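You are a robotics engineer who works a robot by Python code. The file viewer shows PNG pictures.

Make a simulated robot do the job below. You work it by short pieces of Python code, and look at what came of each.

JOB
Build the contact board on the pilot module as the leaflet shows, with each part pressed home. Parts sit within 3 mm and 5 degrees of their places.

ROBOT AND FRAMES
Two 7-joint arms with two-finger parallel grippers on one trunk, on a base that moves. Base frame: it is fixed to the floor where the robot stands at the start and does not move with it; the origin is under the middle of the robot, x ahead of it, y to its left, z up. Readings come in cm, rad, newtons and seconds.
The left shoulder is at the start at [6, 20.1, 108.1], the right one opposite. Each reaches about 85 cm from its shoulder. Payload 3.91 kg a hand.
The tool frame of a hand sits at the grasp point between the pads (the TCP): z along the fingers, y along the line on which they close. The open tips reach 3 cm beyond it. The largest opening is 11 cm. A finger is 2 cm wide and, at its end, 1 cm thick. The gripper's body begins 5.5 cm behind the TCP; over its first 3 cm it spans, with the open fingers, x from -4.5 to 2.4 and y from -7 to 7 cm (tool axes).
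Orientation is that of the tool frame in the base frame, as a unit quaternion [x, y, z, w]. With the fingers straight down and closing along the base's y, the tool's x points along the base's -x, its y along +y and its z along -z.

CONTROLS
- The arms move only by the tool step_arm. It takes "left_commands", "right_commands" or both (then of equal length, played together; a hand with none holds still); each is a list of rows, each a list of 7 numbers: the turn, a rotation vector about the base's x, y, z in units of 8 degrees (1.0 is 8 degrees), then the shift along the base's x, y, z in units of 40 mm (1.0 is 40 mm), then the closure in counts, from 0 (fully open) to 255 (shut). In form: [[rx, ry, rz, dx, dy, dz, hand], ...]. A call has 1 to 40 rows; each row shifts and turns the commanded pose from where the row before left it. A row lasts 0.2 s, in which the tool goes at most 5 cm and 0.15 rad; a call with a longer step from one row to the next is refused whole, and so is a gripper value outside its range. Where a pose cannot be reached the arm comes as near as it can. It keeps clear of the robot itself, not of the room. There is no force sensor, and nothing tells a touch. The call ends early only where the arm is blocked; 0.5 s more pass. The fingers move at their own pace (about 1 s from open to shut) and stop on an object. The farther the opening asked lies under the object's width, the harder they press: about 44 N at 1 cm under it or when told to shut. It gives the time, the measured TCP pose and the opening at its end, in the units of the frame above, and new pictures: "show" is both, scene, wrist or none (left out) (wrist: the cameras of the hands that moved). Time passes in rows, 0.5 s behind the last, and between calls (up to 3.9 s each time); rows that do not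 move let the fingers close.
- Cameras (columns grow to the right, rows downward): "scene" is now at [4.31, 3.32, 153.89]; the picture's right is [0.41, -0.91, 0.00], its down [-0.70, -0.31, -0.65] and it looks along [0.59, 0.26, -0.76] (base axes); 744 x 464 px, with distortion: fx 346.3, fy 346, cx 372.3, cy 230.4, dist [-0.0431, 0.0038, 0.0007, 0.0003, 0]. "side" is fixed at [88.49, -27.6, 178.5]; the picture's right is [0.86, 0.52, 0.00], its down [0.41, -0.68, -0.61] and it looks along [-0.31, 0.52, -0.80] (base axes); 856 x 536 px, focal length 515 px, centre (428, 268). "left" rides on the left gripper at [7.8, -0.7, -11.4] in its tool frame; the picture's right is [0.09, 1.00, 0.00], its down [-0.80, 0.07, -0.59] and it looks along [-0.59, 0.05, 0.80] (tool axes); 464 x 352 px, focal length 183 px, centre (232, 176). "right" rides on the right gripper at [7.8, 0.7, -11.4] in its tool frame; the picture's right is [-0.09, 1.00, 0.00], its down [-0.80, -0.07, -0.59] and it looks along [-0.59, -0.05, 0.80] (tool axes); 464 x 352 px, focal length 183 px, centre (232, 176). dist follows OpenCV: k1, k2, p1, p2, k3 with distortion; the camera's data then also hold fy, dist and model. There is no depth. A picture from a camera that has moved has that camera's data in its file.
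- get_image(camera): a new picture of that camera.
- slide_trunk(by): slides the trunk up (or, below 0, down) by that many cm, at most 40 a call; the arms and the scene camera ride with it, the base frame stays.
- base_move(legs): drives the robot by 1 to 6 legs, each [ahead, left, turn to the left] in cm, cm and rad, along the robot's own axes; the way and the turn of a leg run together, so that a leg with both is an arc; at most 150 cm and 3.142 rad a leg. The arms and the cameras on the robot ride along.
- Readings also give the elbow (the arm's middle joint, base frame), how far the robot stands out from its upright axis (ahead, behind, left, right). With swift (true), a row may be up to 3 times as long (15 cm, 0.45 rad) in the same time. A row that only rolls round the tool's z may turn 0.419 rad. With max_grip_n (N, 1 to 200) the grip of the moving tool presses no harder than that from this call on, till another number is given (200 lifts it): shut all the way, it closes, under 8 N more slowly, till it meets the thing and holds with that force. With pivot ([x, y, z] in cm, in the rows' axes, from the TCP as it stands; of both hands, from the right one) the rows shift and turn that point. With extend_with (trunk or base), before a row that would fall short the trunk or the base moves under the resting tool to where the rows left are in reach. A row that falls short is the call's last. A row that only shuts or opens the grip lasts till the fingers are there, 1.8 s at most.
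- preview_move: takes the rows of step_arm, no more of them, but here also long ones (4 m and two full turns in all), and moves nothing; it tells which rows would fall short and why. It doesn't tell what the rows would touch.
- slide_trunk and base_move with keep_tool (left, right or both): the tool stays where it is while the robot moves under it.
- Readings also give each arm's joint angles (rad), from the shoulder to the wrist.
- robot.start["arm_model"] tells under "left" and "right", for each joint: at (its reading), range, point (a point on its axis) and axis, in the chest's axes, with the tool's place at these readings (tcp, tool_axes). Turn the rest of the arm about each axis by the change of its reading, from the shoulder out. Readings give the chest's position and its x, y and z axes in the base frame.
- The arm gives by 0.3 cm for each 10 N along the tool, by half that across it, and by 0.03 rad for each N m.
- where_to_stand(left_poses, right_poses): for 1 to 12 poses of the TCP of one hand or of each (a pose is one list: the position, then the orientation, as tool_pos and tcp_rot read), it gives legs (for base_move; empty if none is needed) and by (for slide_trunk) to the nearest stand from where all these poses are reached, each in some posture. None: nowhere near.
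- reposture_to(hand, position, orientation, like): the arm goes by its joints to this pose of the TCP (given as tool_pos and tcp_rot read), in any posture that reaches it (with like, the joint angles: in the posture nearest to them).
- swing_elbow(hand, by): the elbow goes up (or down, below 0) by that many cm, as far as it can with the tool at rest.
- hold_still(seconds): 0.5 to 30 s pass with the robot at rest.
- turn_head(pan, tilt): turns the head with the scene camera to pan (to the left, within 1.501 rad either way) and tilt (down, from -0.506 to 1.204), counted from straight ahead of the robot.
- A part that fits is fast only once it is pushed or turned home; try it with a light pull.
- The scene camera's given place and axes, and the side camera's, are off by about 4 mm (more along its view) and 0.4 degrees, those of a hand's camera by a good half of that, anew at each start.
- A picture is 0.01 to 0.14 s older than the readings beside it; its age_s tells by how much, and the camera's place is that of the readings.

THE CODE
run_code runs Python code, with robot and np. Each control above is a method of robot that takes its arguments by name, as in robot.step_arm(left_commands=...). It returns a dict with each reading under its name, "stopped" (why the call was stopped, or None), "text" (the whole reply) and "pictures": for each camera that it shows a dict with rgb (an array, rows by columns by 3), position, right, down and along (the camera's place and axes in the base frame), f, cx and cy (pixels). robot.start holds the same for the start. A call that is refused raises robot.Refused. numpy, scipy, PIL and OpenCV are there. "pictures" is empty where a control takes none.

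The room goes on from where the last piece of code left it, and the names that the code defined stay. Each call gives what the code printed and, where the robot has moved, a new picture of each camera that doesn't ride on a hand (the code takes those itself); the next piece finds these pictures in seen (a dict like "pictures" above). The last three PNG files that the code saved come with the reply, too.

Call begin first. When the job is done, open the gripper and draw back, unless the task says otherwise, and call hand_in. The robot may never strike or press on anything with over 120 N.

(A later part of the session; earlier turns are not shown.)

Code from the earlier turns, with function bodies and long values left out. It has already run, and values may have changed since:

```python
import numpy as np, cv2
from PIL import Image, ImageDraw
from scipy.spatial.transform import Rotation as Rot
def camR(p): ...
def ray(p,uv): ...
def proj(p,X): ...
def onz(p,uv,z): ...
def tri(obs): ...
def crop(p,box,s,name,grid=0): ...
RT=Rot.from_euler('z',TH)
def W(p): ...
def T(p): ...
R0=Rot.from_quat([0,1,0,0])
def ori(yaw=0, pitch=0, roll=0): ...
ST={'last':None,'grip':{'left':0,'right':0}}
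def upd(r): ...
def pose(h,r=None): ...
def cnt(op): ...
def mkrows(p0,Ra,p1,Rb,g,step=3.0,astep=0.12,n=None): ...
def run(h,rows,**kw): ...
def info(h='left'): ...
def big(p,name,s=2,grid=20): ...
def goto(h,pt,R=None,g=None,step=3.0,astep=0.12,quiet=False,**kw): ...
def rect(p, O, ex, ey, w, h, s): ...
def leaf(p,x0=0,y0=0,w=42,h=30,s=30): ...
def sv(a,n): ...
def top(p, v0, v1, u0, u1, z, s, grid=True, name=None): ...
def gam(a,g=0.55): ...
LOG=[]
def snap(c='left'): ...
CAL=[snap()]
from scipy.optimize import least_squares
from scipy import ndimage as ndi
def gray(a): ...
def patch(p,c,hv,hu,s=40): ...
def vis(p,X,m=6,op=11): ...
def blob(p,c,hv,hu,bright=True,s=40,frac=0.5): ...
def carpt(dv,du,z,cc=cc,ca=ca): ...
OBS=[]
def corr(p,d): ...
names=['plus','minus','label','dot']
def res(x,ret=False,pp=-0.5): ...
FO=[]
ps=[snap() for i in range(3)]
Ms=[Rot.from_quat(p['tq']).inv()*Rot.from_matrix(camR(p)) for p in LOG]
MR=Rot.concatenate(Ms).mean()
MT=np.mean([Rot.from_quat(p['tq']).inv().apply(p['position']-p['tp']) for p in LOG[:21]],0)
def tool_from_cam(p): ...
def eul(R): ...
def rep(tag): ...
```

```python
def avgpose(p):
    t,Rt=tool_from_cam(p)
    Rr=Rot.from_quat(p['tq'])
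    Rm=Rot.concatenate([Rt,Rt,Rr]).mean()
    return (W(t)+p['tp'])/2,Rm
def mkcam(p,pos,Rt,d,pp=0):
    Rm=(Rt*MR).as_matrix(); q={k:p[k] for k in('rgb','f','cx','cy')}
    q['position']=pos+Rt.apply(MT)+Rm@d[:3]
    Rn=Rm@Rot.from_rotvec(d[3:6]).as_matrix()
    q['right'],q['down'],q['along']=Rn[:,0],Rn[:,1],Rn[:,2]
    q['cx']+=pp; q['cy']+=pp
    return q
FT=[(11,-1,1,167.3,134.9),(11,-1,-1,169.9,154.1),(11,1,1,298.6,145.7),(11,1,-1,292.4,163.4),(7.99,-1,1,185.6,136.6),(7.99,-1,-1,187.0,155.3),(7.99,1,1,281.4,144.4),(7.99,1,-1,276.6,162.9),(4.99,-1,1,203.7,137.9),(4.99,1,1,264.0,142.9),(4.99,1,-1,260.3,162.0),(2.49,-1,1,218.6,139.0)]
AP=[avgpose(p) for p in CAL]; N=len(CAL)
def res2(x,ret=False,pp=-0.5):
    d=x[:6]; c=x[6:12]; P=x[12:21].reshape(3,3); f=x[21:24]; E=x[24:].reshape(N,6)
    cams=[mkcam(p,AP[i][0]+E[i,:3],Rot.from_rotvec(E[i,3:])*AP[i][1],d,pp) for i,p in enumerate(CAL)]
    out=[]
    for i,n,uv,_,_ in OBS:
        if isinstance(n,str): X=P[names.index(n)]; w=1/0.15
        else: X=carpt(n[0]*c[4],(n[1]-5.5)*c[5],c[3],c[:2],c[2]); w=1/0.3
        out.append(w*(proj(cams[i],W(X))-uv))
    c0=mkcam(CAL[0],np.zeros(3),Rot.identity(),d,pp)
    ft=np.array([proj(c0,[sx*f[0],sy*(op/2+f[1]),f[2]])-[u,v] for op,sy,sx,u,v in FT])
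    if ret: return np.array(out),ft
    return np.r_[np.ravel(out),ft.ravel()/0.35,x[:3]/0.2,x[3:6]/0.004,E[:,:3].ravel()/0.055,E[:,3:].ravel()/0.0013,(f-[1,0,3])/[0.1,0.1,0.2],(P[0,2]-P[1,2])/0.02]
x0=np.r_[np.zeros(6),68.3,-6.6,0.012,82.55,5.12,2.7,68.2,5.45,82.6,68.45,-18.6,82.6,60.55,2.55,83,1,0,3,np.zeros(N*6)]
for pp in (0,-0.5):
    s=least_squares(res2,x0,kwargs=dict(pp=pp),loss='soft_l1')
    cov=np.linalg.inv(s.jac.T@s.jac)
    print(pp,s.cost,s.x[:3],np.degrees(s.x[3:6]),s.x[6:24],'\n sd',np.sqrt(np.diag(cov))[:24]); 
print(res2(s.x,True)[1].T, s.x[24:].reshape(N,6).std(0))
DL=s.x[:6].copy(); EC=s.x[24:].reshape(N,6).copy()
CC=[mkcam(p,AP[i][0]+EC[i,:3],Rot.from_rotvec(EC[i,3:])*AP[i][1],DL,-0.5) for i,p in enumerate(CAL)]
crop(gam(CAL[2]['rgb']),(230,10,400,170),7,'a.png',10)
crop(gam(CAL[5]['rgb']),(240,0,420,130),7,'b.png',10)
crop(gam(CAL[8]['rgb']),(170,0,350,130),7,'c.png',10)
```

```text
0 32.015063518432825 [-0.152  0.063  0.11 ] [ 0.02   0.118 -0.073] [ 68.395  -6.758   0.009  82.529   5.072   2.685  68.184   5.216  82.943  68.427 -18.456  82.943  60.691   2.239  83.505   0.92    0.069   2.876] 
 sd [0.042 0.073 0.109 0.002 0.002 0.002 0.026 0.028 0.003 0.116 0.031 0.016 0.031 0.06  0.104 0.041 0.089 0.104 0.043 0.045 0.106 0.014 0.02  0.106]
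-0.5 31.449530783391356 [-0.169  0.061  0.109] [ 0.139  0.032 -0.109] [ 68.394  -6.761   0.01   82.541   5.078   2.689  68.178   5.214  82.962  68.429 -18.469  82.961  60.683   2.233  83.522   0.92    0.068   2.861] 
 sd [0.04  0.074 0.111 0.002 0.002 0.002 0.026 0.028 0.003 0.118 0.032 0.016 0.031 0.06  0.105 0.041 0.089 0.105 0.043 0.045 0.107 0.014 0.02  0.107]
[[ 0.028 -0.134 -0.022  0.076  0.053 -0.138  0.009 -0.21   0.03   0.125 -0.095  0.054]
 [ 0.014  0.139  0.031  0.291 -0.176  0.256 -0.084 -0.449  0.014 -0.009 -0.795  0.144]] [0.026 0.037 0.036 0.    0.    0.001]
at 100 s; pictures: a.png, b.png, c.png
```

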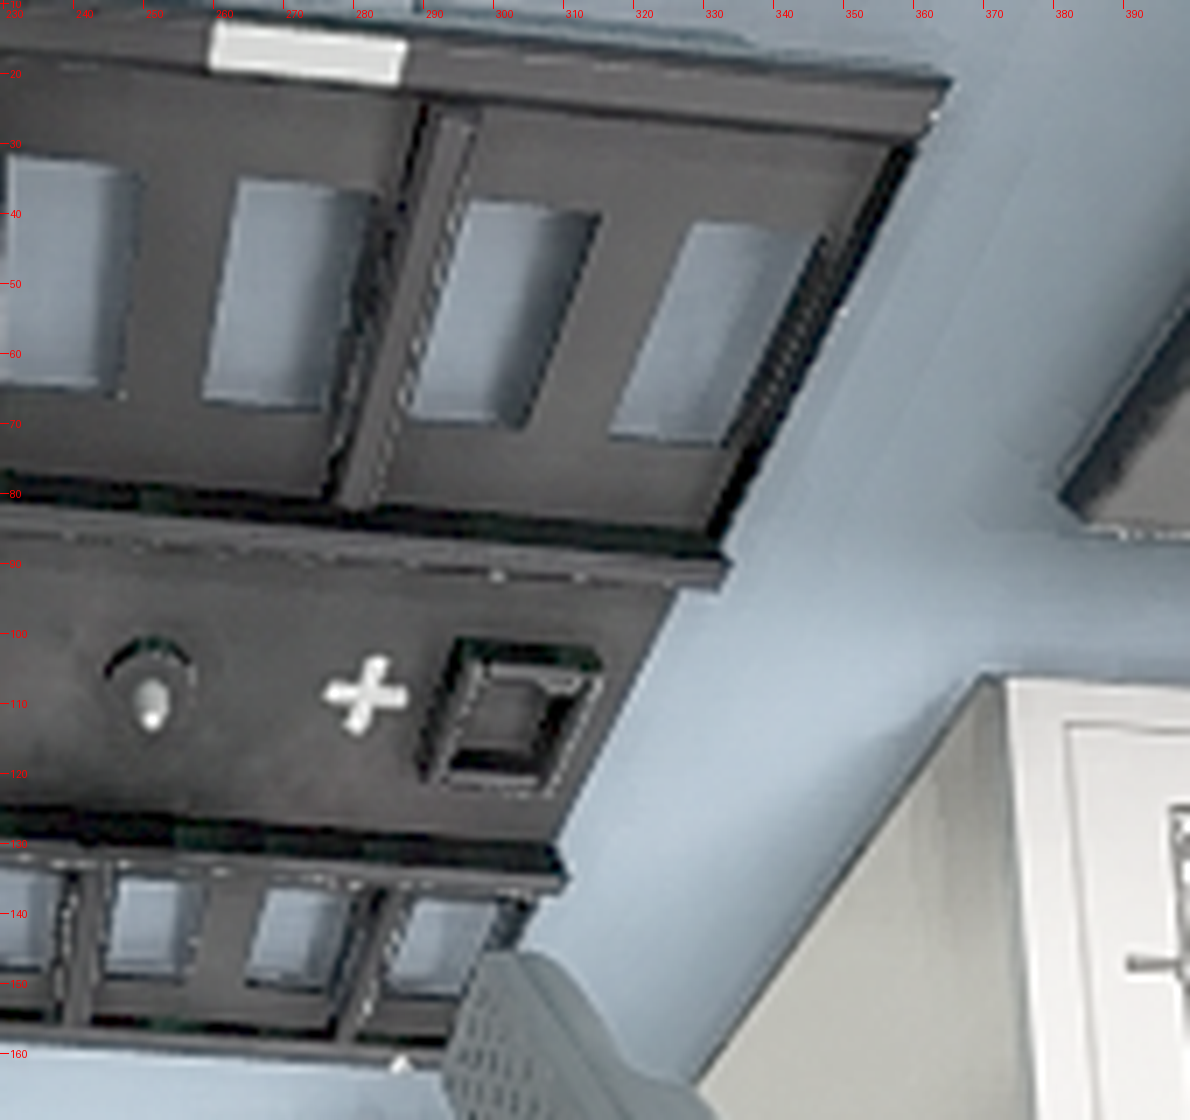

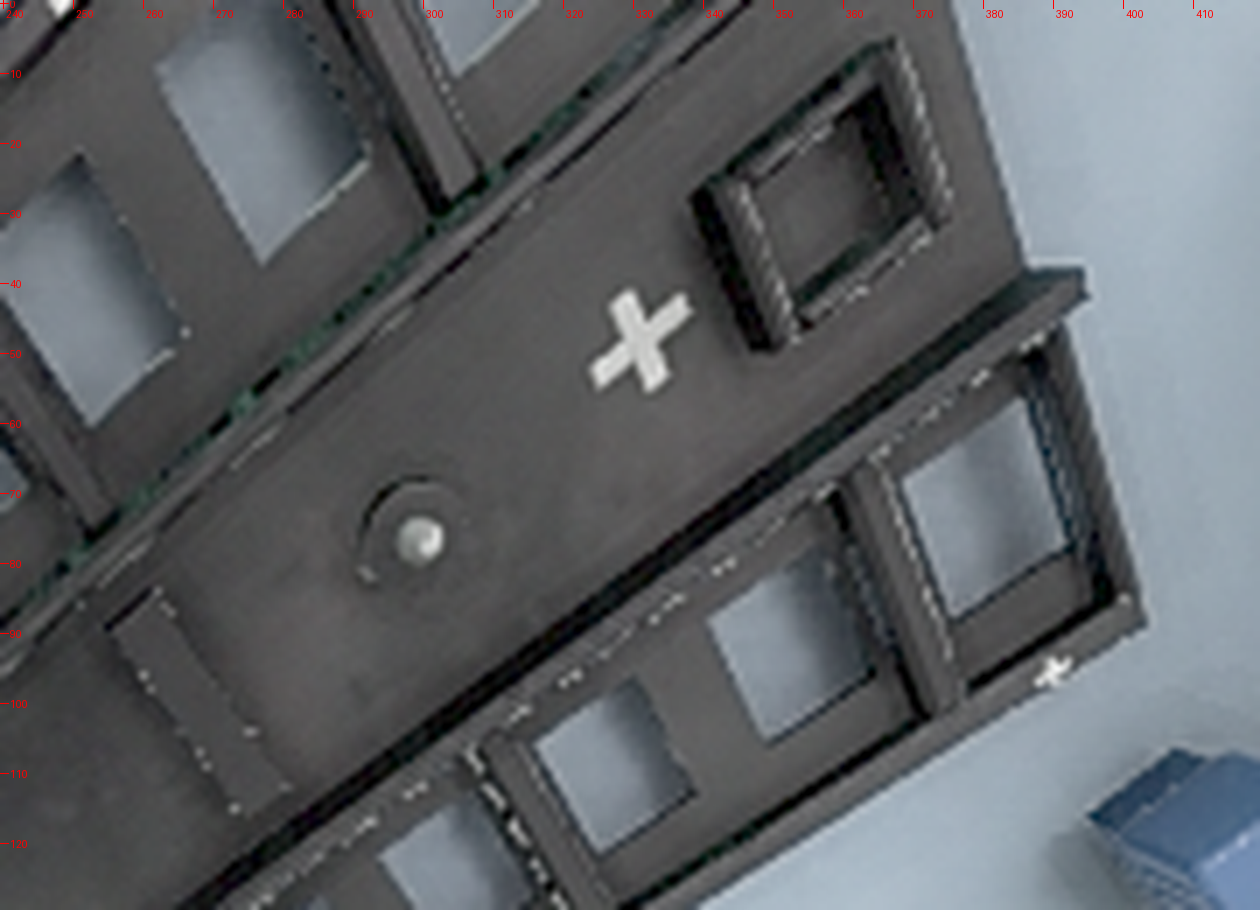

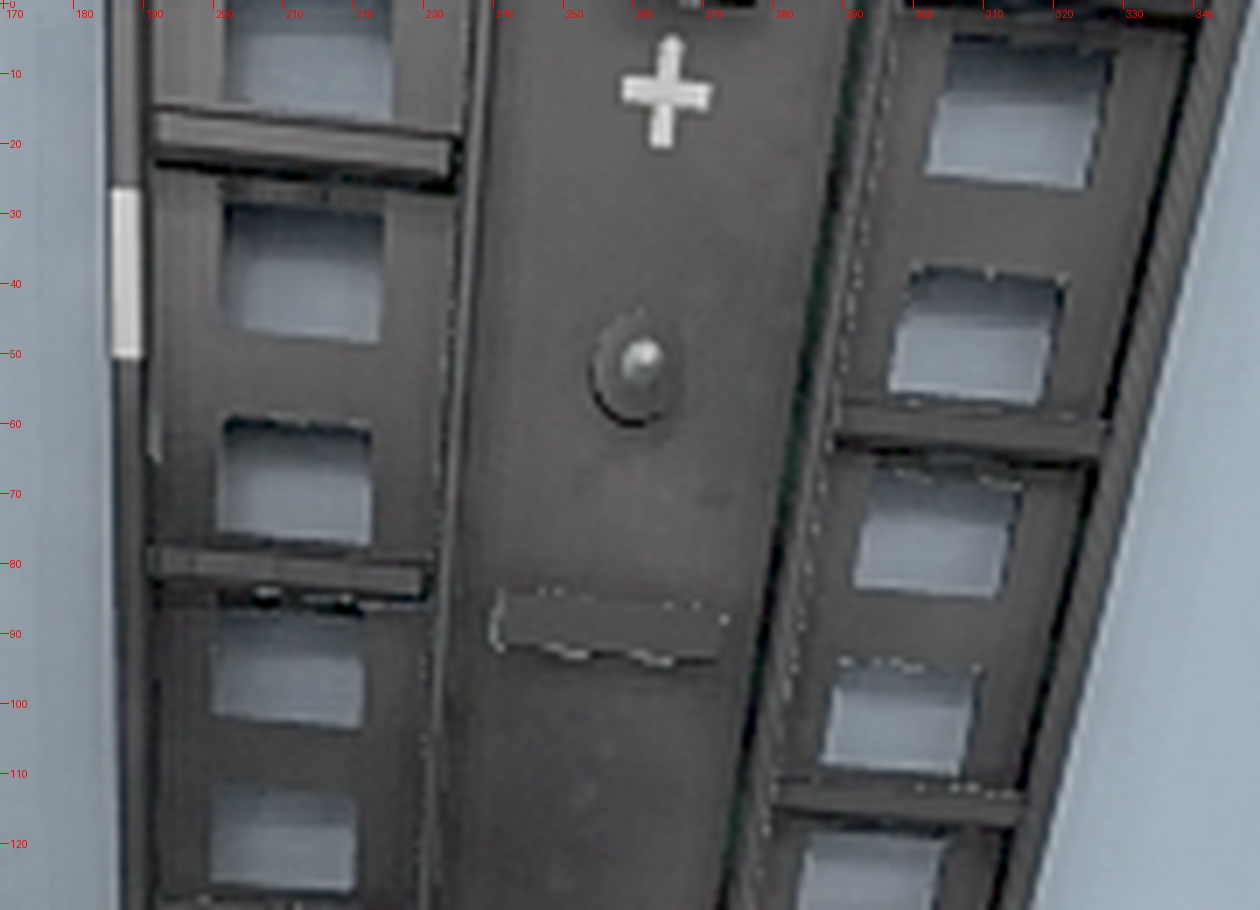

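```python
def tt(n,*obs):
    X,e=tri([(CC[i],uv) for i,uv in obs]); print(n,T(X),e)
tt('ribtop in',(2,(310.3,134.8)),(5,(394,38)))
tt('ribtop out',(2,(308.8,137)),(5,(394.7,42)))
tt('ribfoot',(2,(308,130)),(5,(386,38)))
tt('sock',(2,(315.5,104.3)),(5,(367,5)))
tt('sock2',(2,(307.5,122.3)),(5,(375.5,31)))
tt('pin',(2,(249.6,112)),(5,(299.5,76.3)),(8,(261.5,49.5)))
print([T(onz(CC[5],uv,z)) for uv in [(363.5,64),(376.5,98)] for z in (83.2,83.5)])
ims_=[]
for i in (0,3,4,6,12):
    ims_.append(gam(top(CC[i],59,78,-14,1,83.5,30)))
sv(np.vstack([np.hstack(ims_[:3]),np.hstack(ims_[3:]+[gam(top(CC[8],59,78,-14,1,83.5,30))])]),'a.png')
# table height from a busbar hole and the PCB
crop(CAL[5]['rgb'],(0,0,160,160),5,'b.png',10); crop(CAL[8]['rgb'],(0,0,180,180),5,'c.png',10)
```

```text
ribtop in [70.698  9.315 83.714] [array([0.5, 0.1]), array([-0.9,  0.6])]
ribtop out [71.051  9.297 83.691] [array([0.6, 0.2]), array([-1. ,  0.6])]
ribfoot [70.561  9.157 83.01 ] [array([0.5, 0.1]), array([-0.8,  0.5])]
sock [67.172  8.45  83.25 ] [array([0.3, 0.1]), array([-0.5,  0.4])]
sock2 [69.357  8.5   83.262] [array([0.3, 0.1]), array([-0.4,  0.3])]
pin [68.058  1.731 84.286] [array([1.1, 0. ]), array([0.3, 0.9]), array([-0.8,  1.1])]
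[array([71.252,  7.004, 83.2  ]), array([71.112,  6.88 , 83.5  ]), array([75.264,  7.078, 83.2  ]), array([75.064,  6.954, 83.5  ])]
at 100 s; pictures: a.png, b.png, c.png
```

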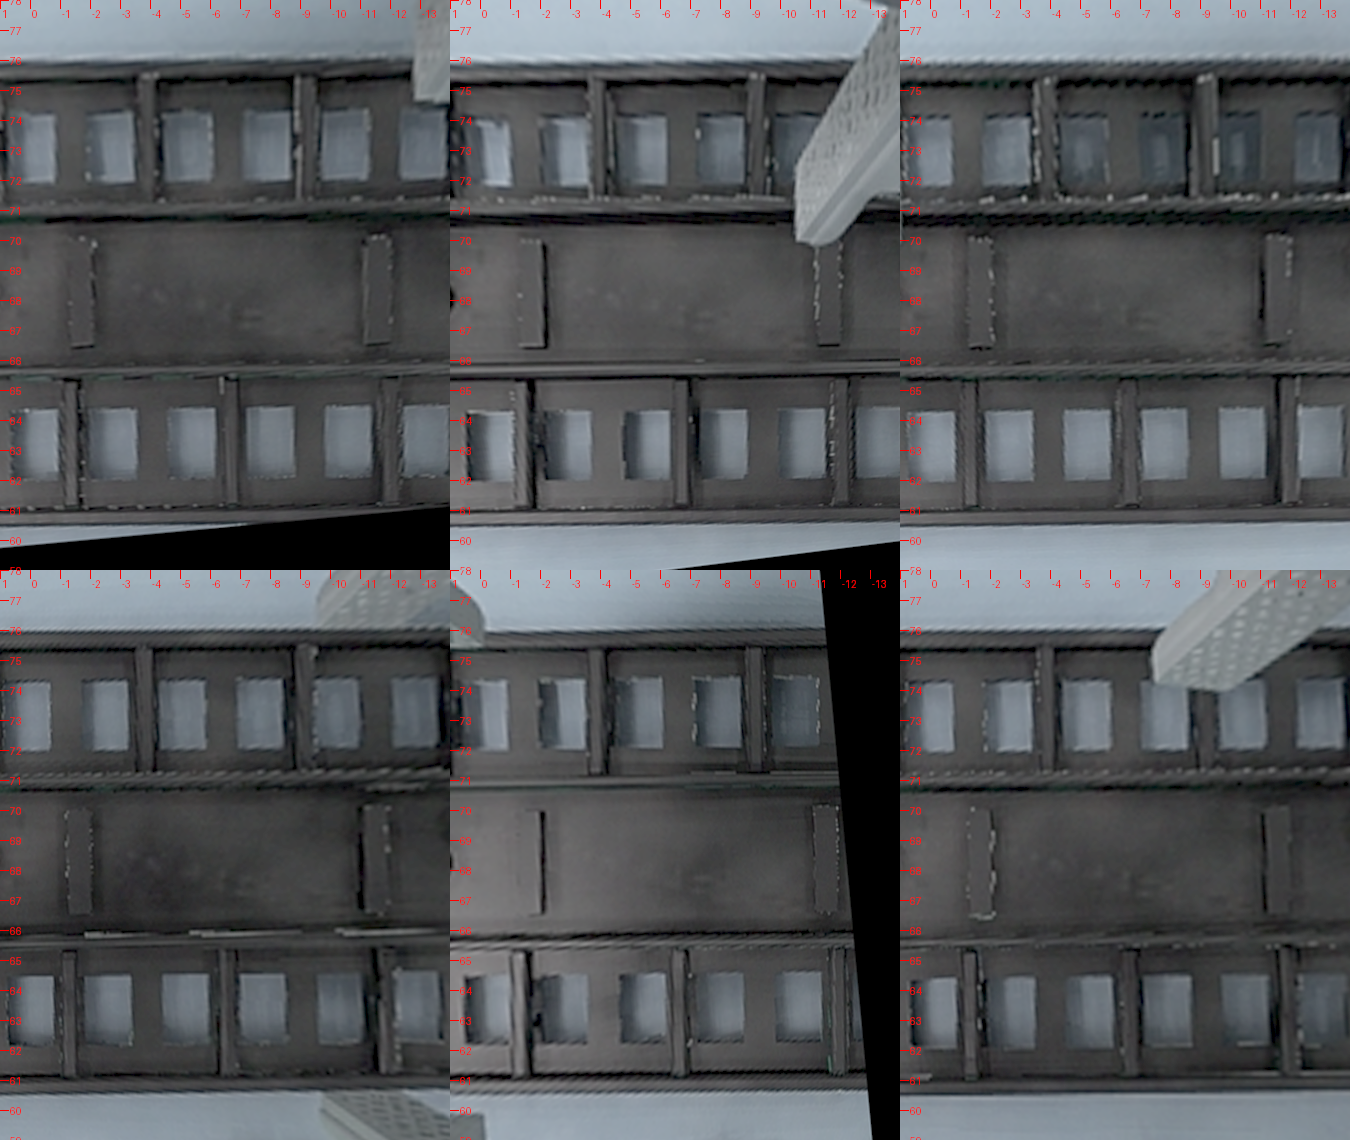

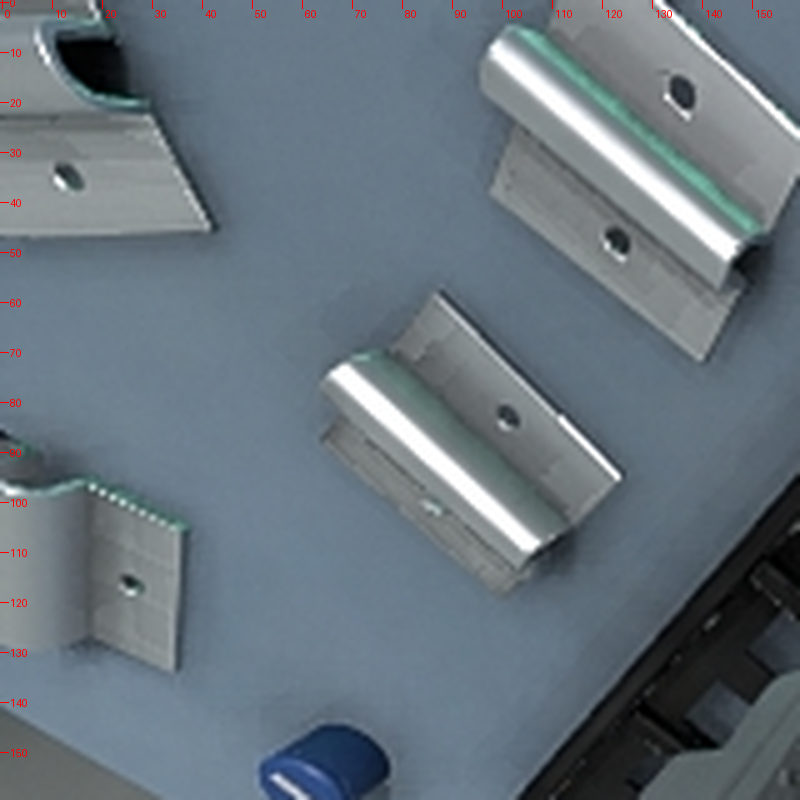

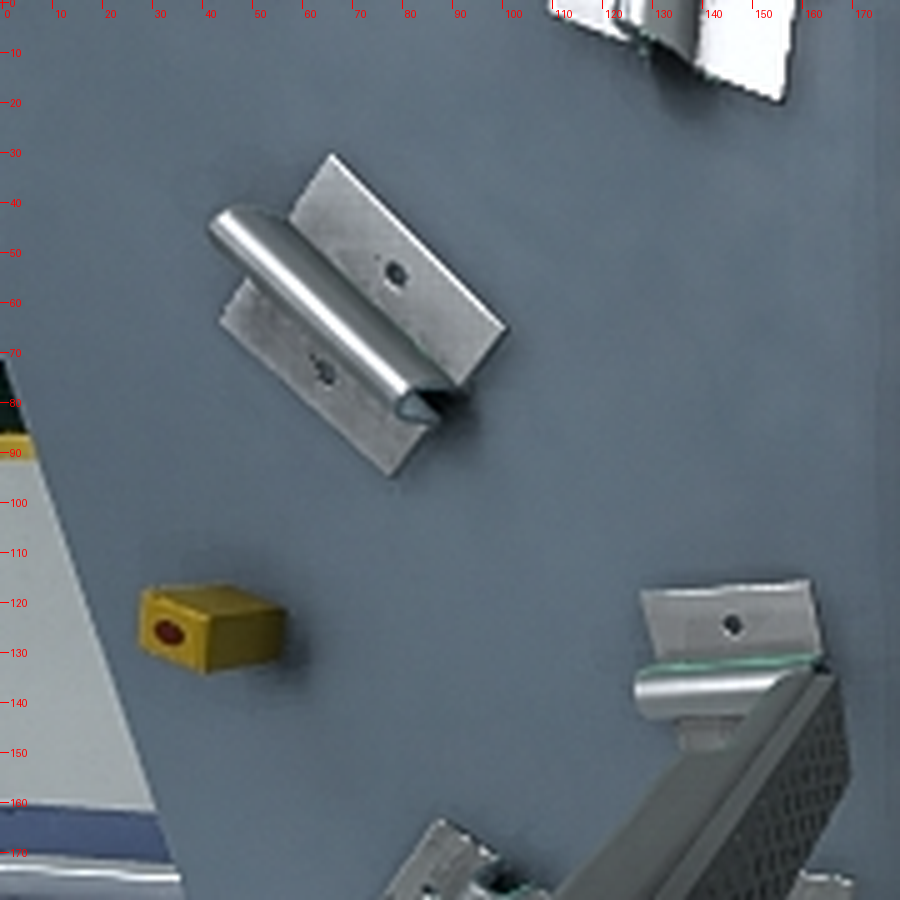

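```python
CMD={}
def setcmd(h):
    if h=='left':
        p=snap(h); pos,R=avgpose(p)
    else: pos,R=pose(h)
    CMD[h]=[pos.copy(),R,2]
def goto(h,pt=None,R=None,g=None,step=3.0,astep=0.12,quiet=False,learn=True,via=None,**kw):
    if h not in CMD: setcmd(h)
    p0,Ra,n=CMD[h]
    if R is None: R=Ra
    if g is None: g=ST['grip'][h]
    ST['grip'][h]=g
    p1=p0 if pt is None else W(pt)
    rows=[]
    for (q,Rq) in (via or []):
        Rq=Ra if Rq is None else Rq
        rows+=mkrows(p0,Ra,W(q),Rq,g,step,astep); p0,Ra=W(q),Rq
    rows+=mkrows(p0,Ra,p1,R,g,step,astep)
    r=run(h,rows,**kw)
    pm,Rm=pose(h)
    err=T(pm-p1); ea=np.degrees((Rm*R.inv()).magnitude())
    if r['stopped']:
        setcmd(h); print(r['text'].split('\n')[0:1],'err',err)
    else:
        if learn and np.linalg.norm(err)<0.5:
            a=1/(n+1); CMD[h]=[p1+a*(pm-p1),Rot.from_rotvec(a*(Rm*R.inv()).as_rotvec())*R,min(n+1,12)]
        else: CMD[h]=[p1,R,n]
    if not quiet: print(h,'at',T(pm).round(2),'err',err.round(2),'ypr',eul(Rm).round(1),'op',r[h+'_opening'],'q',np.round(r[h+'_joint angles'],2),'elb',T(r[h+'_elbow']).round(0))
    return r
def look(usecmd=True):
    p=snap('left'); pos,R=avgpose(p)
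    p['meas']=(pos.copy(),R)
    if usecmd and 'left' in CMD:
        pc,Rc,n=CMD['left']
        if np.linalg.norm(pc-pos)<0.3: pos=0.5*pos+0.5*pc
    q=mkcam(p,pos,R,DL,-0.5); q['tool']=(pos,R); q['raw']=p; q['op']=p['op']; return q
goto('left',[66,0,106],ori(0,0))
MV=[]
for pt,o in [([58,22,106],(0,0,0)),([58,25,102],(0,0,0)),([59,42,102],(0,0,0)),([54,34,104],(0,20,0)),([55,38,102],(90,0,0)),([55,26,102],(90,0,0)),([55,33,104],(0,0,0)),([55,28,102],(-90,0,0)),([55,40,102],(-90,0,0)),([55,36,103],(-90,20,0))]:
    goto('left',pt,ori(*o),step=2.5,astep=0.12); upd(robot.hold_still(seconds=0.5)); MV.append(look())
sv(np.vstack([np.hstack([c['rgb'][:220] for c in MV[i:i+3]]) for i in range(1,10,3)]),'a.png')
```

```text
left at [ 65.94  -0.07 106.08] err [-0.06 -0.07  0.08] ypr [ 0.1 -0.1  0.6] op 11.0 q [-0.44  0.87  0.22  1.34 -0.5   1.21  0.84] elb [ 46.  21. 138.]
left at [ 57.87  22.07 105.97] err [-0.13  0.07 -0.03] ypr [-0.   0.1  0.3] op 11.0 q [-0.06  0.36  0.15  1.92 -0.48  1.    0.49] elb [ 35.  34. 143.]
left at [ 58.02  25.07 101.98] err [ 0.02  0.07 -0.02] ypr [-0.  -0.  -0.1] op 11.0 q [ 0.05  0.41  0.14  1.96 -0.53  0.88  0.44] elb [ 36.  36. 143.]
left at [ 58.93  41.81 102.13] err [-0.07 -0.19  0.13] ypr [-0.  -0.  -0.1] op 11.0 q [ 0.4   0.37  0.06  1.77 -0.44  0.92 -0.1 ] elb [ 34.  39. 142.]
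left at [ 53.9   33.92 104.12] err [-0.1  -0.08  0.12] ypr [ 0.1 20.2 -0. ] op 11.0 q [ 0.31  0.05  0.07  2.26 -0.57  0.45  0.17] elb [ 25.  36. 145.]
left at [ 55.11  37.98 102.15] err [ 0.11 -0.02  0.15] ypr [89.9 -0.1  0.1] op 11.0 q [ 0.21  0.27 -0.11  1.96 -0.42  0.84  1.53] elb [ 32.  37. 144.]
left at [ 55.07  25.92 102.17] err [ 0.07 -0.08  0.17] ypr [90.1 -0.   0. ] op 11.0 q [-0.04  0.33  0.    2.07 -0.48  0.83  1.96] elb [ 34.  35. 144.]
left at [ 55.16  33.04 104.08] err [0.16 0.04 0.08] ypr [-0.2 -0.2 -0.1] op 11.0 q [ 0.3   0.25  0.18  2.   -0.5   0.92  0.18] elb [ 31.  38. 144.]
left at [ 55.11  27.98 102.06] err [ 0.11 -0.02  0.06] ypr [-90.1   0.4   0. ] op 11.0 q [ 0.42  0.34  0.46  2.06 -0.65  0.9  -1.1 ] elb [ 33.  39. 142.]
left at [ 55.03  40.08 102.13] err [0.03 0.08 0.13] ypr [-89.9   0.4   0. ] op 11.0 q [ 0.68  0.29  0.39  1.94 -0.57  0.91 -1.54] elb [ 30.  41. 142.]
left at [ 54.95  35.89 102.91] err [-0.05 -0.11 -0.09] ypr [-89.7  19.9  -0.2] op 11.0 q [ 0.83  0.32  0.48  1.88 -0.18  0.98 -1.83] elb [ 30.  42. 141.]
at 128 s; pictures: scene, side, a.png
```

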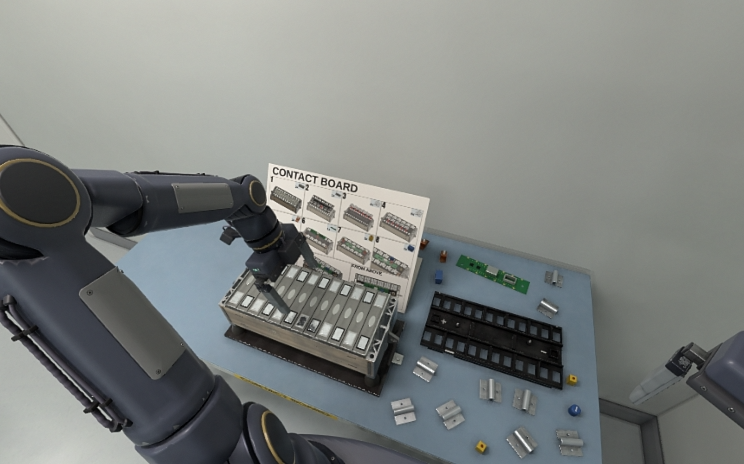

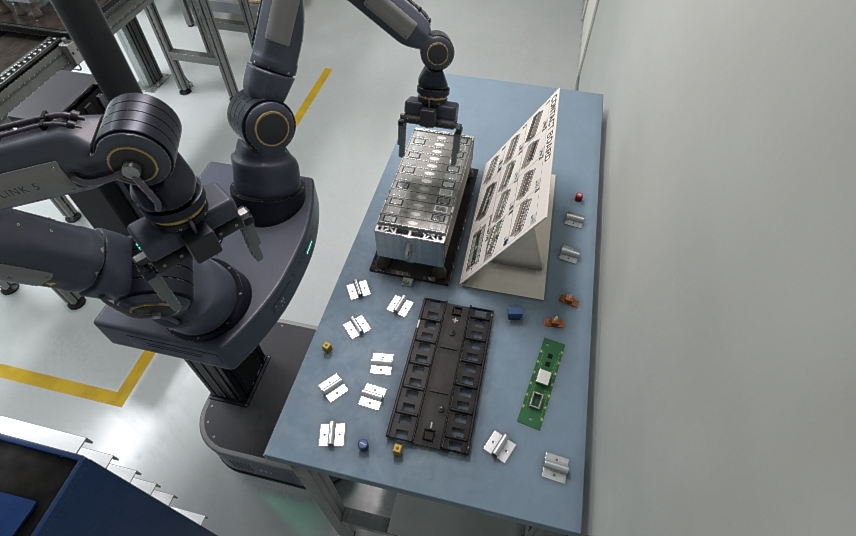

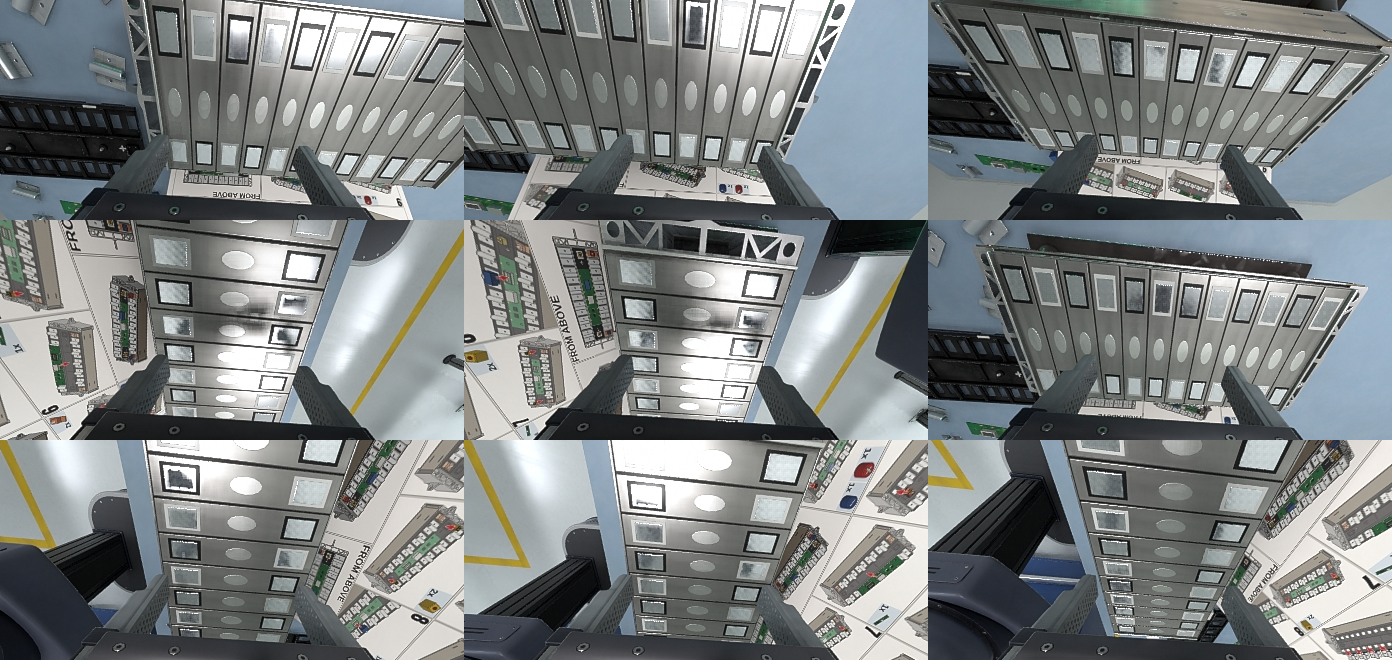

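```python
def free_px(uv,op):
    # pixels that the gripper does not hide
    u,v=uv[...,0],uv[...,1]
    ok=(u>3)&(u<460)&(v>3)&(v<186+ (u-100)*0.06)
    for sy in(-1,1):
        pts=[]
        for x in(-1.1,1.1):
            for y,z in[(-0.05,3.1),(1.15,3.1),(1.6,1.2),(2.0,-5.5),(-0.05,-5.5)]:
                pts.append([x,sy*(op/2+y),z])
        h=cv2.convexHull(proj(C0,pts).astype(np.float32))
        m=np.zeros((352,464),np.uint8); cv2.fillConvexPoly(m,np.round(h).astype(int),1); m=cv2.dilate(m,np.ones((5,5),np.uint8))
        ok&=m[np.clip(np.round(v).astype(int),0,351),np.clip(np.round(u).astype(int),0,463)]==0
    return ok
C0=mkcam(CAL[0],np.zeros(3),Rot.identity(),DL,-0.5)
def find_edges(p,X,Nn,sign,srch=2.5,chan=None,minstr=6,mask=True):
    # X: points (table frame), Nn: outward in-plane normals; sign +1: brighter outside, 0: either
    g=gray(p['rgb']) if chan is None else chan
    a=proj(p,W(X)); 
    Tn=np.cross(Nn,[0,0,1.]); 
    t=proj(p,W(X+0.05*Tn))-a; t/=np.linalg.norm(t,axis=1)[:,None]+1e-9
    n=np.stack([t[:,1],-t[:,0]],1); b=proj(p,W(X+0.05*Nn))-a; n*=np.sign((n*b).sum(1))[:,None]
    ss=np.arange(-srch-1,srch+1.01,0.25)
    prof=0
    for k in(-0.7,0,0.7):
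        P=a[:,None,:]+ss[None,:,None]*n[:,None,:]+k*t[:,None,:]
        prof=prof+ndi.map_coordinates(g,[P[...,1],P[...,0]],order=1,mode='nearest')/3
    d=ndi.gaussian_filter1d(prof,2.0,axis=1,order=1)*4
    sg=np.broadcast_to(np.array(sign,float),(len(X),))[:,None]
    d=np.where(sg==0,np.abs(d),d*sg)
    k=np.argmax(d[:,4:-4],1)+4; i=np.arange(len(X))
    y0,y1,y2=d[i,k-1],d[i,k],d[i,k+1]; den=y0-2*y1+y2
    off=ss[k]+0.25*np.clip(np.where(den<0,0.5*(y0-y2)/np.minimum(den,-1e-9),0),-1,1)
    ok=(y1>minstr)&(k>4)&(k<len(ss)-5)&(((W(X)-p['position'])@p['along'])>1)
    if mask: ok&=free_px(a,p.get('op',11))
    return a+off[:,None]*n,n,ok,y1
def rectpts(hv,hu,nv=5,nu=3,m=0.7):
    P=[];N=[]
    for s in(-1,1):
        for t in np.linspace(-m,m,nu): P.append([s*hv,t*hu]); N.append([s,0])
        for t in np.linspace(-m,m,nv): P.append([t*hv,s*hu]); N.append([0,s])
    return np.array(P),np.array(N,float)
def place2(P,c,ang,z):
    R=np.array([[np.cos(ang),-np.sin(ang)],[np.sin(ang),np.cos(ang)]]); Q=P@R.T+np.array(c)
    return np.c_[Q,np.broadcast_to(z,len(Q))]
def modmodel(m):
    # m: v,u,ang,z,row,pitch,hv,hu
    Ps=[];Ns=[]
    P,Nn=rectpts(m[6],m[7])
    for k in range(12):
        row=-1 if k%2==0 else 1
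        Ps.append(P+[row*m[4],(k-5.5)*m[5]]); Ns.append(Nn)
    return place2(np.vstack(Ps),m[:2],m[2],m[3]),place2(np.vstack(Ns),[0,0],m[2],0)
M=np.array([55.25,34.5,0,95.7,5.1,2.7,1.5,0.95]); NM=len(MV); EM=np.zeros((NM,6)); d=DL.copy()
def mvc(i,d,E): 
    pos,R=MV[i]['tool']; q=mkcam(MV[i]['raw'],pos+E[i,:3],Rot.from_rotvec(E[i,3:])*R,d,-0.5); q['op']=11; return q
xc=s.x.copy()
for it,sr in enumerate((4,2.5,1.5,1.5)):
    X,Nn=modmodel(M); ED=[find_edges(mvc(i,d,EM),X,Nn,1,sr,minstr=12) for i in range(NM)]
    def r3(x):
        xx=x[:len(xc)]; m=x[len(xc):len(xc)+8]; E=x[len(xc)+8:].reshape(NM,6); X,_=modmodel(m); XW=W(X)
        o=[((proj(mvc(i,xx[:6],E),XW[ED[i][2]])-ED[i][0][ED[i][2]])*ED[i][1][ED[i][2]]).sum(1)/0.6 for i in range(NM)]
        return np.r_[np.concatenate(o),E[:,:3].ravel()/0.05,E[:,3:].ravel()/0.0013,res2(xx)]
    s3=least_squares(r3,np.r_[xc,M,EM.ravel()],loss='soft_l1',max_nfev=8,x_scale='jac')
    xc=s3.x[:len(xc)]; d=xc[:6]; M=s3.x[len(xc):len(xc)+8]; EM=s3.x[len(xc)+8:].reshape(NM,6)
    print(it,[int(e[2].sum()) for e in ED],s3.cost,M,d[:3],np.degrees(d[3:]),xc[6:24])
cov=np.linalg.inv(s3.jac.T@s3.jac); sd=np.sqrt(np.diag(cov)); print(sd[:6],sd[len(xc):len(xc)+8]); print(EM[:,:3],np.degrees(EM[:,3:]).std(0))
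```

```text
0 [159, 140, 120, 131, 100, 84, 121, 78, 81, 123] 1140.3975823317767 [55.331 34.443  0.001 95.803  5.092  2.7    1.49   1.154] [-0.167  0.056  0.111] [ 0.159  0.023 -0.099] [ 68.392  -6.761   0.01   82.528   5.08    2.689  68.176   5.216  82.955  68.422 -18.47   82.954  60.68    2.236  83.518   0.921   0.071   2.88 ]
1 [147, 139, 117, 139, 97, 81, 139, 91, 87, 129] 340.72087613566015 [55.362 34.461  0.001 95.852  5.095  2.695  1.491  1.194] [-0.174  0.111  0.056] [ 0.281  0.031 -0.02 ] [ 68.397  -6.775   0.009  82.448   5.111   2.705  68.196   5.283  82.876  68.413 -18.549  82.875  60.649   2.287  83.456   0.923   0.081   2.855]
2 [149, 135, 110, 143, 94, 76, 136, 93, 80, 112] 159.23558443950378 [55.367 34.46   0.001 95.825  5.105  2.693  1.494  1.197] [-0.159  0.074  0.049] [ 0.182 -0.013 -0.036] [ 68.394  -6.773   0.009  82.464   5.107   2.704  68.194   5.269  82.894  68.409 -18.543  82.893  60.654   2.282  83.462   0.925   0.085   2.873]
3 [149, 136, 117, 142, 96, 76, 136, 91, 83, 118] 141.78506550317312 [55.37  34.459  0.    95.817  5.108  2.693  1.494  1.199] [-0.141  0.061  0.044] [ 0.143 -0.069 -0.039] [ 68.392  -6.775   0.008  82.47    5.106   2.704  68.195   5.262  82.903  68.402 -18.546  82.902  60.658   2.282  83.467   0.926   0.086   2.878]
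[0.023 0.053 0.077 0.001 0.001 0.001] [0.021 0.022 0.002 0.078 0.014 0.007 0.005 0.004]
[[-0.026 -0.002  0.006]
 [ 0.016  0.032 -0.018]
 [-0.002 -0.042  0.045]
 [-0.012  0.014 -0.018]
 [ 0.008 -0.044 -0.007]
 [ 0.02  -0.043  0.018]
 [-0.011  0.08  -0.053]
 [ 0.027  0.087  0.034]
 [-0.063 -0.012 -0.021]
 [ 0.025 -0.015  0.013]] [0.024 0.026 0.026]
at 128 s; pictures: none, as the robot has not moved
```

```python
M[7]=0.95
for it,sr in enumerate((1.5,1.5,1.5)):
    X,Nn=modmodel(M); ED=[find_edges(mvc(i,d,EM),X,Nn,1,sr,minstr=12) for i in range(NM)]
    s3=least_squares(r3,np.r_[xc,M,EM.ravel()],loss='soft_l1',max_nfev=8,x_scale='jac')
    xc=s3.x[:len(xc)]; d=xc[:6]; M=s3.x[len(xc):len(xc)+8]; EM=s3.x[len(xc)+8:].reshape(NM,6)
    print(it,[int(e[2].sum()) for e in ED],s3.cost,M,d[:3],np.degrees(d[3:]),xc[6:24])
cov=np.linalg.inv(s3.jac.T@s3.jac); sd=np.sqrt(np.diag(cov)); print(sd[:6],sd[len(xc):len(xc)+8]); print(EM[:,:3].std(0),np.degrees(EM[:,3:]).std(0), M[2])
DL=d.copy(); C0=mkcam(CAL[0],np.zeros(3),Rot.identity(),DL,-0.5)
def overlay(p,box,s,polys,name=None,g=1.0,col=(255,0,0),pts=None):
    a=p['rgb'] if g==1 else gam(p['rgb'],g)
    im=Image.fromarray(a).crop(box); im=im.resize((int(im.width*s),int(im.height*s)),Image.BICUBIC); dr=ImageDraw.Draw(im)
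    for P in polys:
        uv=(proj(p,W(np.array(P,float)))+0.5-np.array(box[:2]))*s
        dr.line([tuple(x) for x in uv],fill=col,width=1)
    if pts is not None:
        for x in (np.array(pts)+0.5-np.array(box[:2]))*s: dr.ellipse([x[0]-1.5,x[1]-1.5,x[0]+1.5,x[1]+1.5],fill=(0,255,0))
    if name: im.save(name)
    return np.array(im)
def box2(hv,hu): return np.array([[hv,hu],[hv,-hu],[-hv,-hu],[-hv,hu],[hv,hu]],float)
polys=[place2(box2(M[6],M[7])+[r_*M[4],(k-5.5)*M[5]],M[:2],M[2],M[3]) for k in range(12) for r_ in(-1,1)]
overlay(mvc(3,d,EM),(0,0,232,150),6,polys,'a.png')
overlay(mvc(7,d,EM),(120,0,352,150),6,polys,'b.png')
```

```text
0 [66, 62, 57, 67, 40, 39, 63, 52, 51, 88] 87.03685068509537 [55.358 34.495  0.001 95.85   5.093  2.69   1.491  0.902] [-0.132  0.065  0.061] [ 0.178 -0.087 -0.088] [ 68.393  -6.777   0.008  82.454   5.106   2.704  68.189   5.258  82.888  68.412 -18.552  82.888  60.655   2.275  83.458   0.925   0.084   2.886]
1 [82, 64, 60, 70, 48, 46, 67, 59, 54, 91] 93.65341771190374 [55.339 34.526  0.001 95.912  5.068  2.692  1.484  0.894] [-0.108  0.07   0.087] [ 0.214 -0.155 -0.128] [ 68.392  -6.78    0.008  82.449   5.102   2.703  68.188   5.242  82.884  68.413 -18.553  82.886  60.663   2.265  83.461   0.924   0.078   2.891]
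2 [93, 76, 61, 77, 49, 43, 76, 61, 58, 96] 144.60437479326532 [55.325 34.56   0.002 95.977  5.049  2.687  1.477  0.911] [-0.13   0.062  0.094] [ 0.184 -0.088 -0.124] [ 68.393  -6.774   0.009  82.472   5.096   2.699  68.184   5.236  82.902  68.419 -18.528  82.903  60.667   2.256  83.473   0.923   0.076   2.888]
[0.026 0.058 0.083 0.001 0.002 0.001] [0.022 0.027 0.002 0.084 0.016 0.008 0.005 0.008]
[0.036 0.074 0.03 ] [0.046 0.03  0.032] 0.0016479328644484045
at 128 s; pictures: a.png, b.png
```

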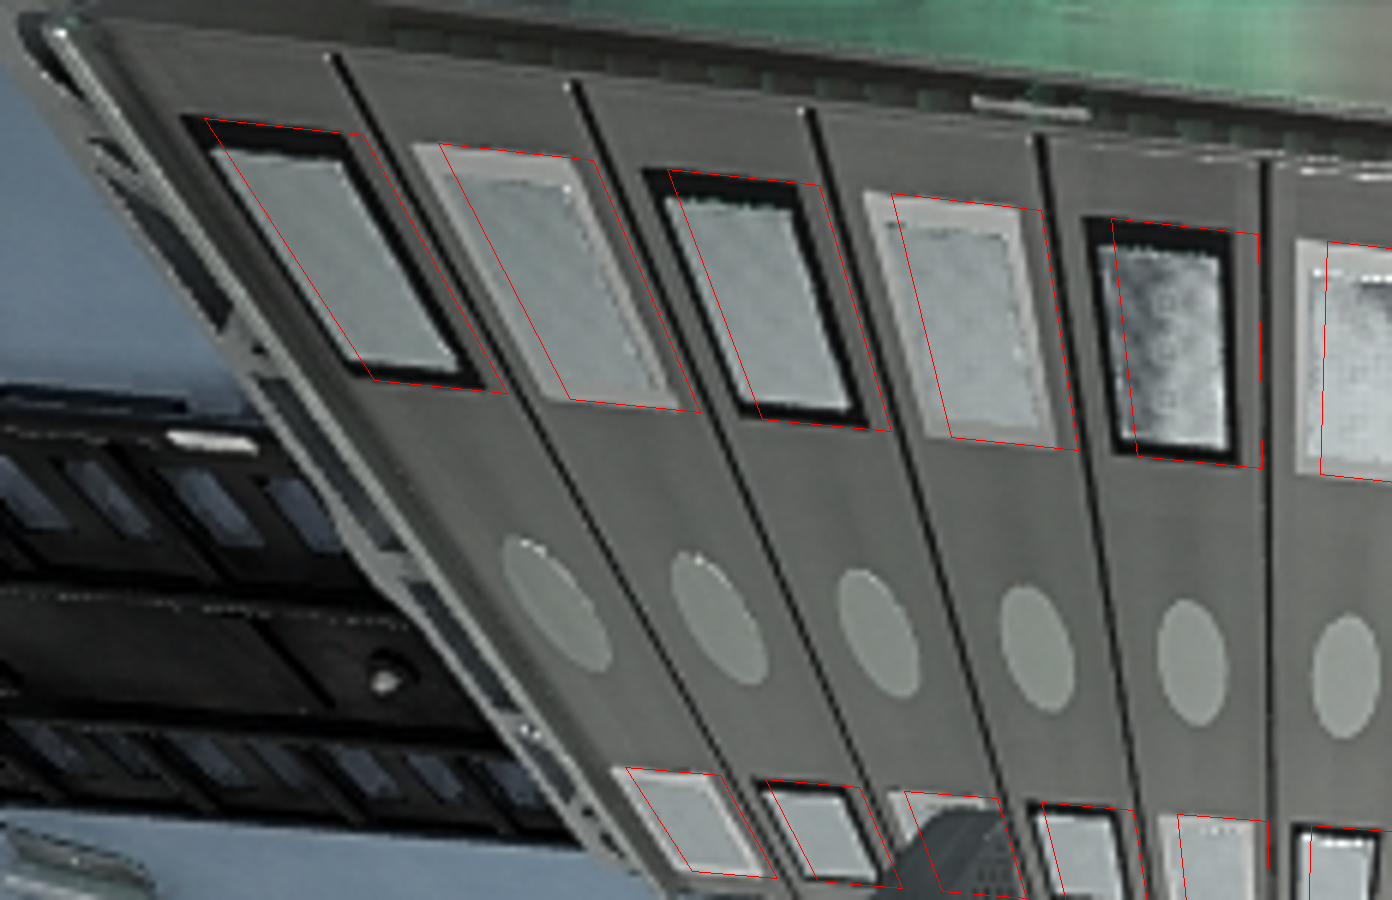

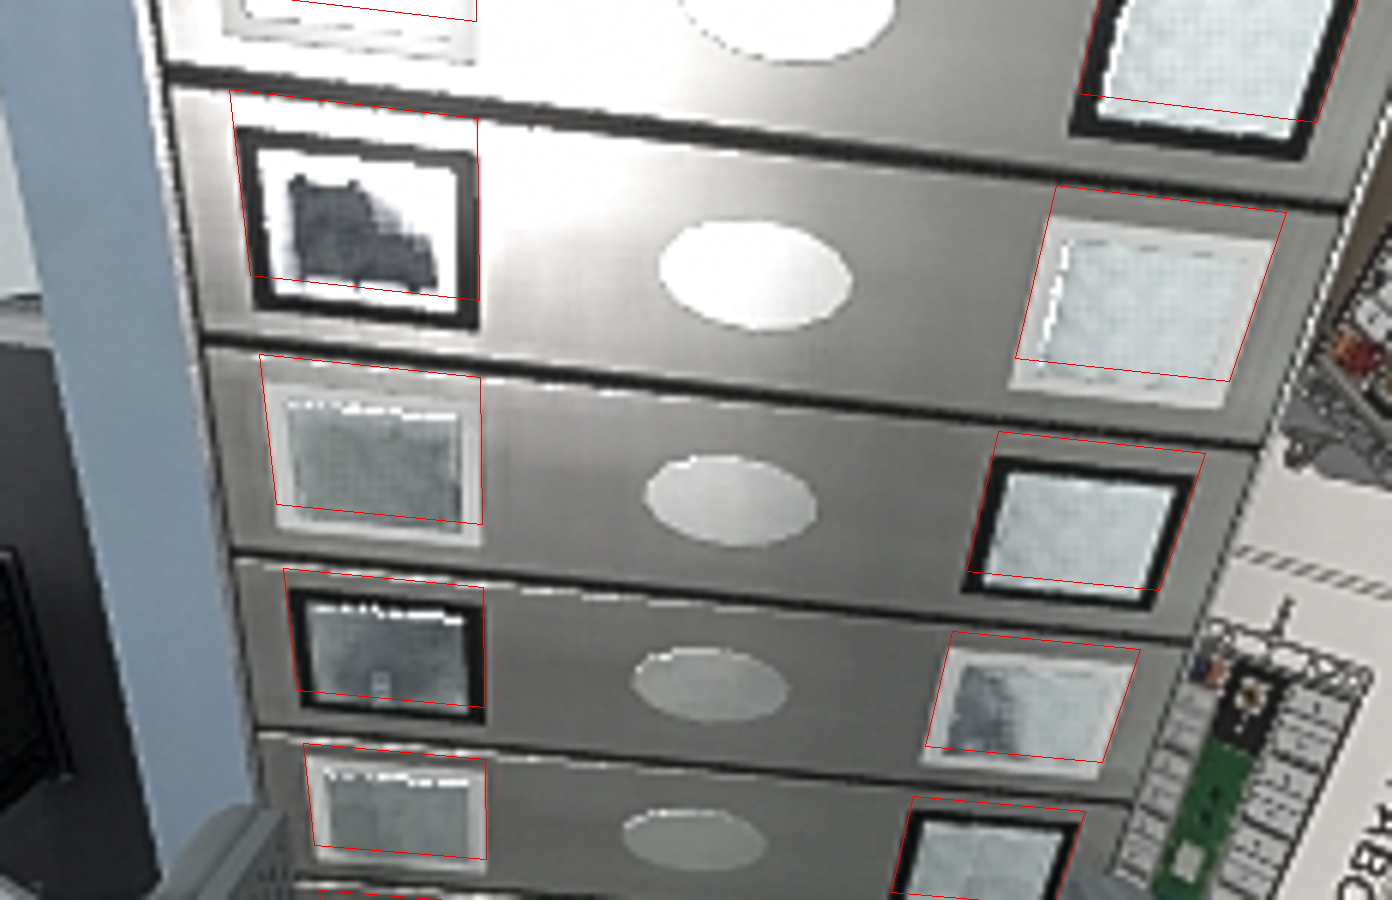

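```python
M=np.array([55.37,34.21,0,95.82,5.1,2.7,1.49,0.95]); EM[:]=0
for it,sr in enumerate((2,1.5,1.5)):
    X,Nn=modmodel(M); ED=[find_edges(mvc(i,d,EM),X,Nn,1,sr,minstr=12) for i in range(NM)]
    s3=least_squares(r3,np.r_[xc,M,EM.ravel()],loss='soft_l1',max_nfev=8,x_scale='jac')
    xc=s3.x[:len(xc)]; d=xc[:6]; M=s3.x[len(xc):len(xc)+8]; EM=s3.x[len(xc)+8:].reshape(NM,6)
    print(it,[int(e[2].sum()) for e in ED],s3.cost,M,d[:3],np.degrees(d[3:]),xc[6:24])
cov=np.linalg.inv(s3.jac.T@s3.jac); sd=np.sqrt(np.diag(cov)); print(sd[:6],sd[len(xc):len(xc)+8]); print(EM[:,:3].std(0),np.degrees(EM[:,3:]).std(0), M[2])
DL=d.copy(); C0=mkcam(CAL[0],np.zeros(3),Rot.identity(),DL,-0.5)
sv(np.vstack([top(mvc(i,d,EM),45.5,65,14,54,95.8,35) for i in (0,6)]),'a.png')
crop(MV[5]['rgb'],(100,0,380,110),5,'b.png',10)
crop(MV[6]['rgb'],(40,0,240,180),6,'c.png',10)
```

```text
0 [158, 149, 127, 158, 100, 89, 149, 96, 102, 127] 154.40101373872938 [55.371 34.215  0.    95.817  5.104  2.693  1.494  0.957] [-0.121  0.036  0.055] [ 0.1   -0.129 -0.052] [ 68.389  -6.775   0.007  82.466   5.104   2.703  68.195   5.25   82.901  68.396 -18.544  82.902  60.663   2.278  83.461   0.927   0.087   2.9  ]
1 [159, 151, 132, 158, 100, 89, 149, 104, 105, 124] 116.65243317697173 [55.369 34.212  0.    95.823  5.104  2.693  1.493  0.956] [-0.124  0.034  0.045] [ 0.084 -0.121 -0.058] [ 68.39   -6.775   0.008  82.471   5.104   2.703  68.193   5.251  82.907  68.398 -18.545  82.907  60.661   2.278  83.464   0.927   0.089   2.897]
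2 [158, 151, 132, 158, 100, 89, 149, 104, 103, 122] 110.08683025118499 [55.368 34.211  0.001 95.822  5.105  2.693  1.493  0.956] [-0.123  0.03   0.042] [ 0.067 -0.12  -0.07 ] [ 68.39   -6.775   0.008  82.476   5.104   2.703  68.191   5.249  82.912  68.4   -18.544  82.912  60.66    2.275  83.467   0.928   0.09    2.897]
[0.023 0.052 0.076 0.001 0.001 0.001] [0.022 0.022 0.002 0.078 0.013 0.007 0.005 0.003]
[0.029 0.046 0.033] [0.018 0.015 0.027] 0.0006431973029189676
at 128 s; pictures: a.png, b.png, c.png
```

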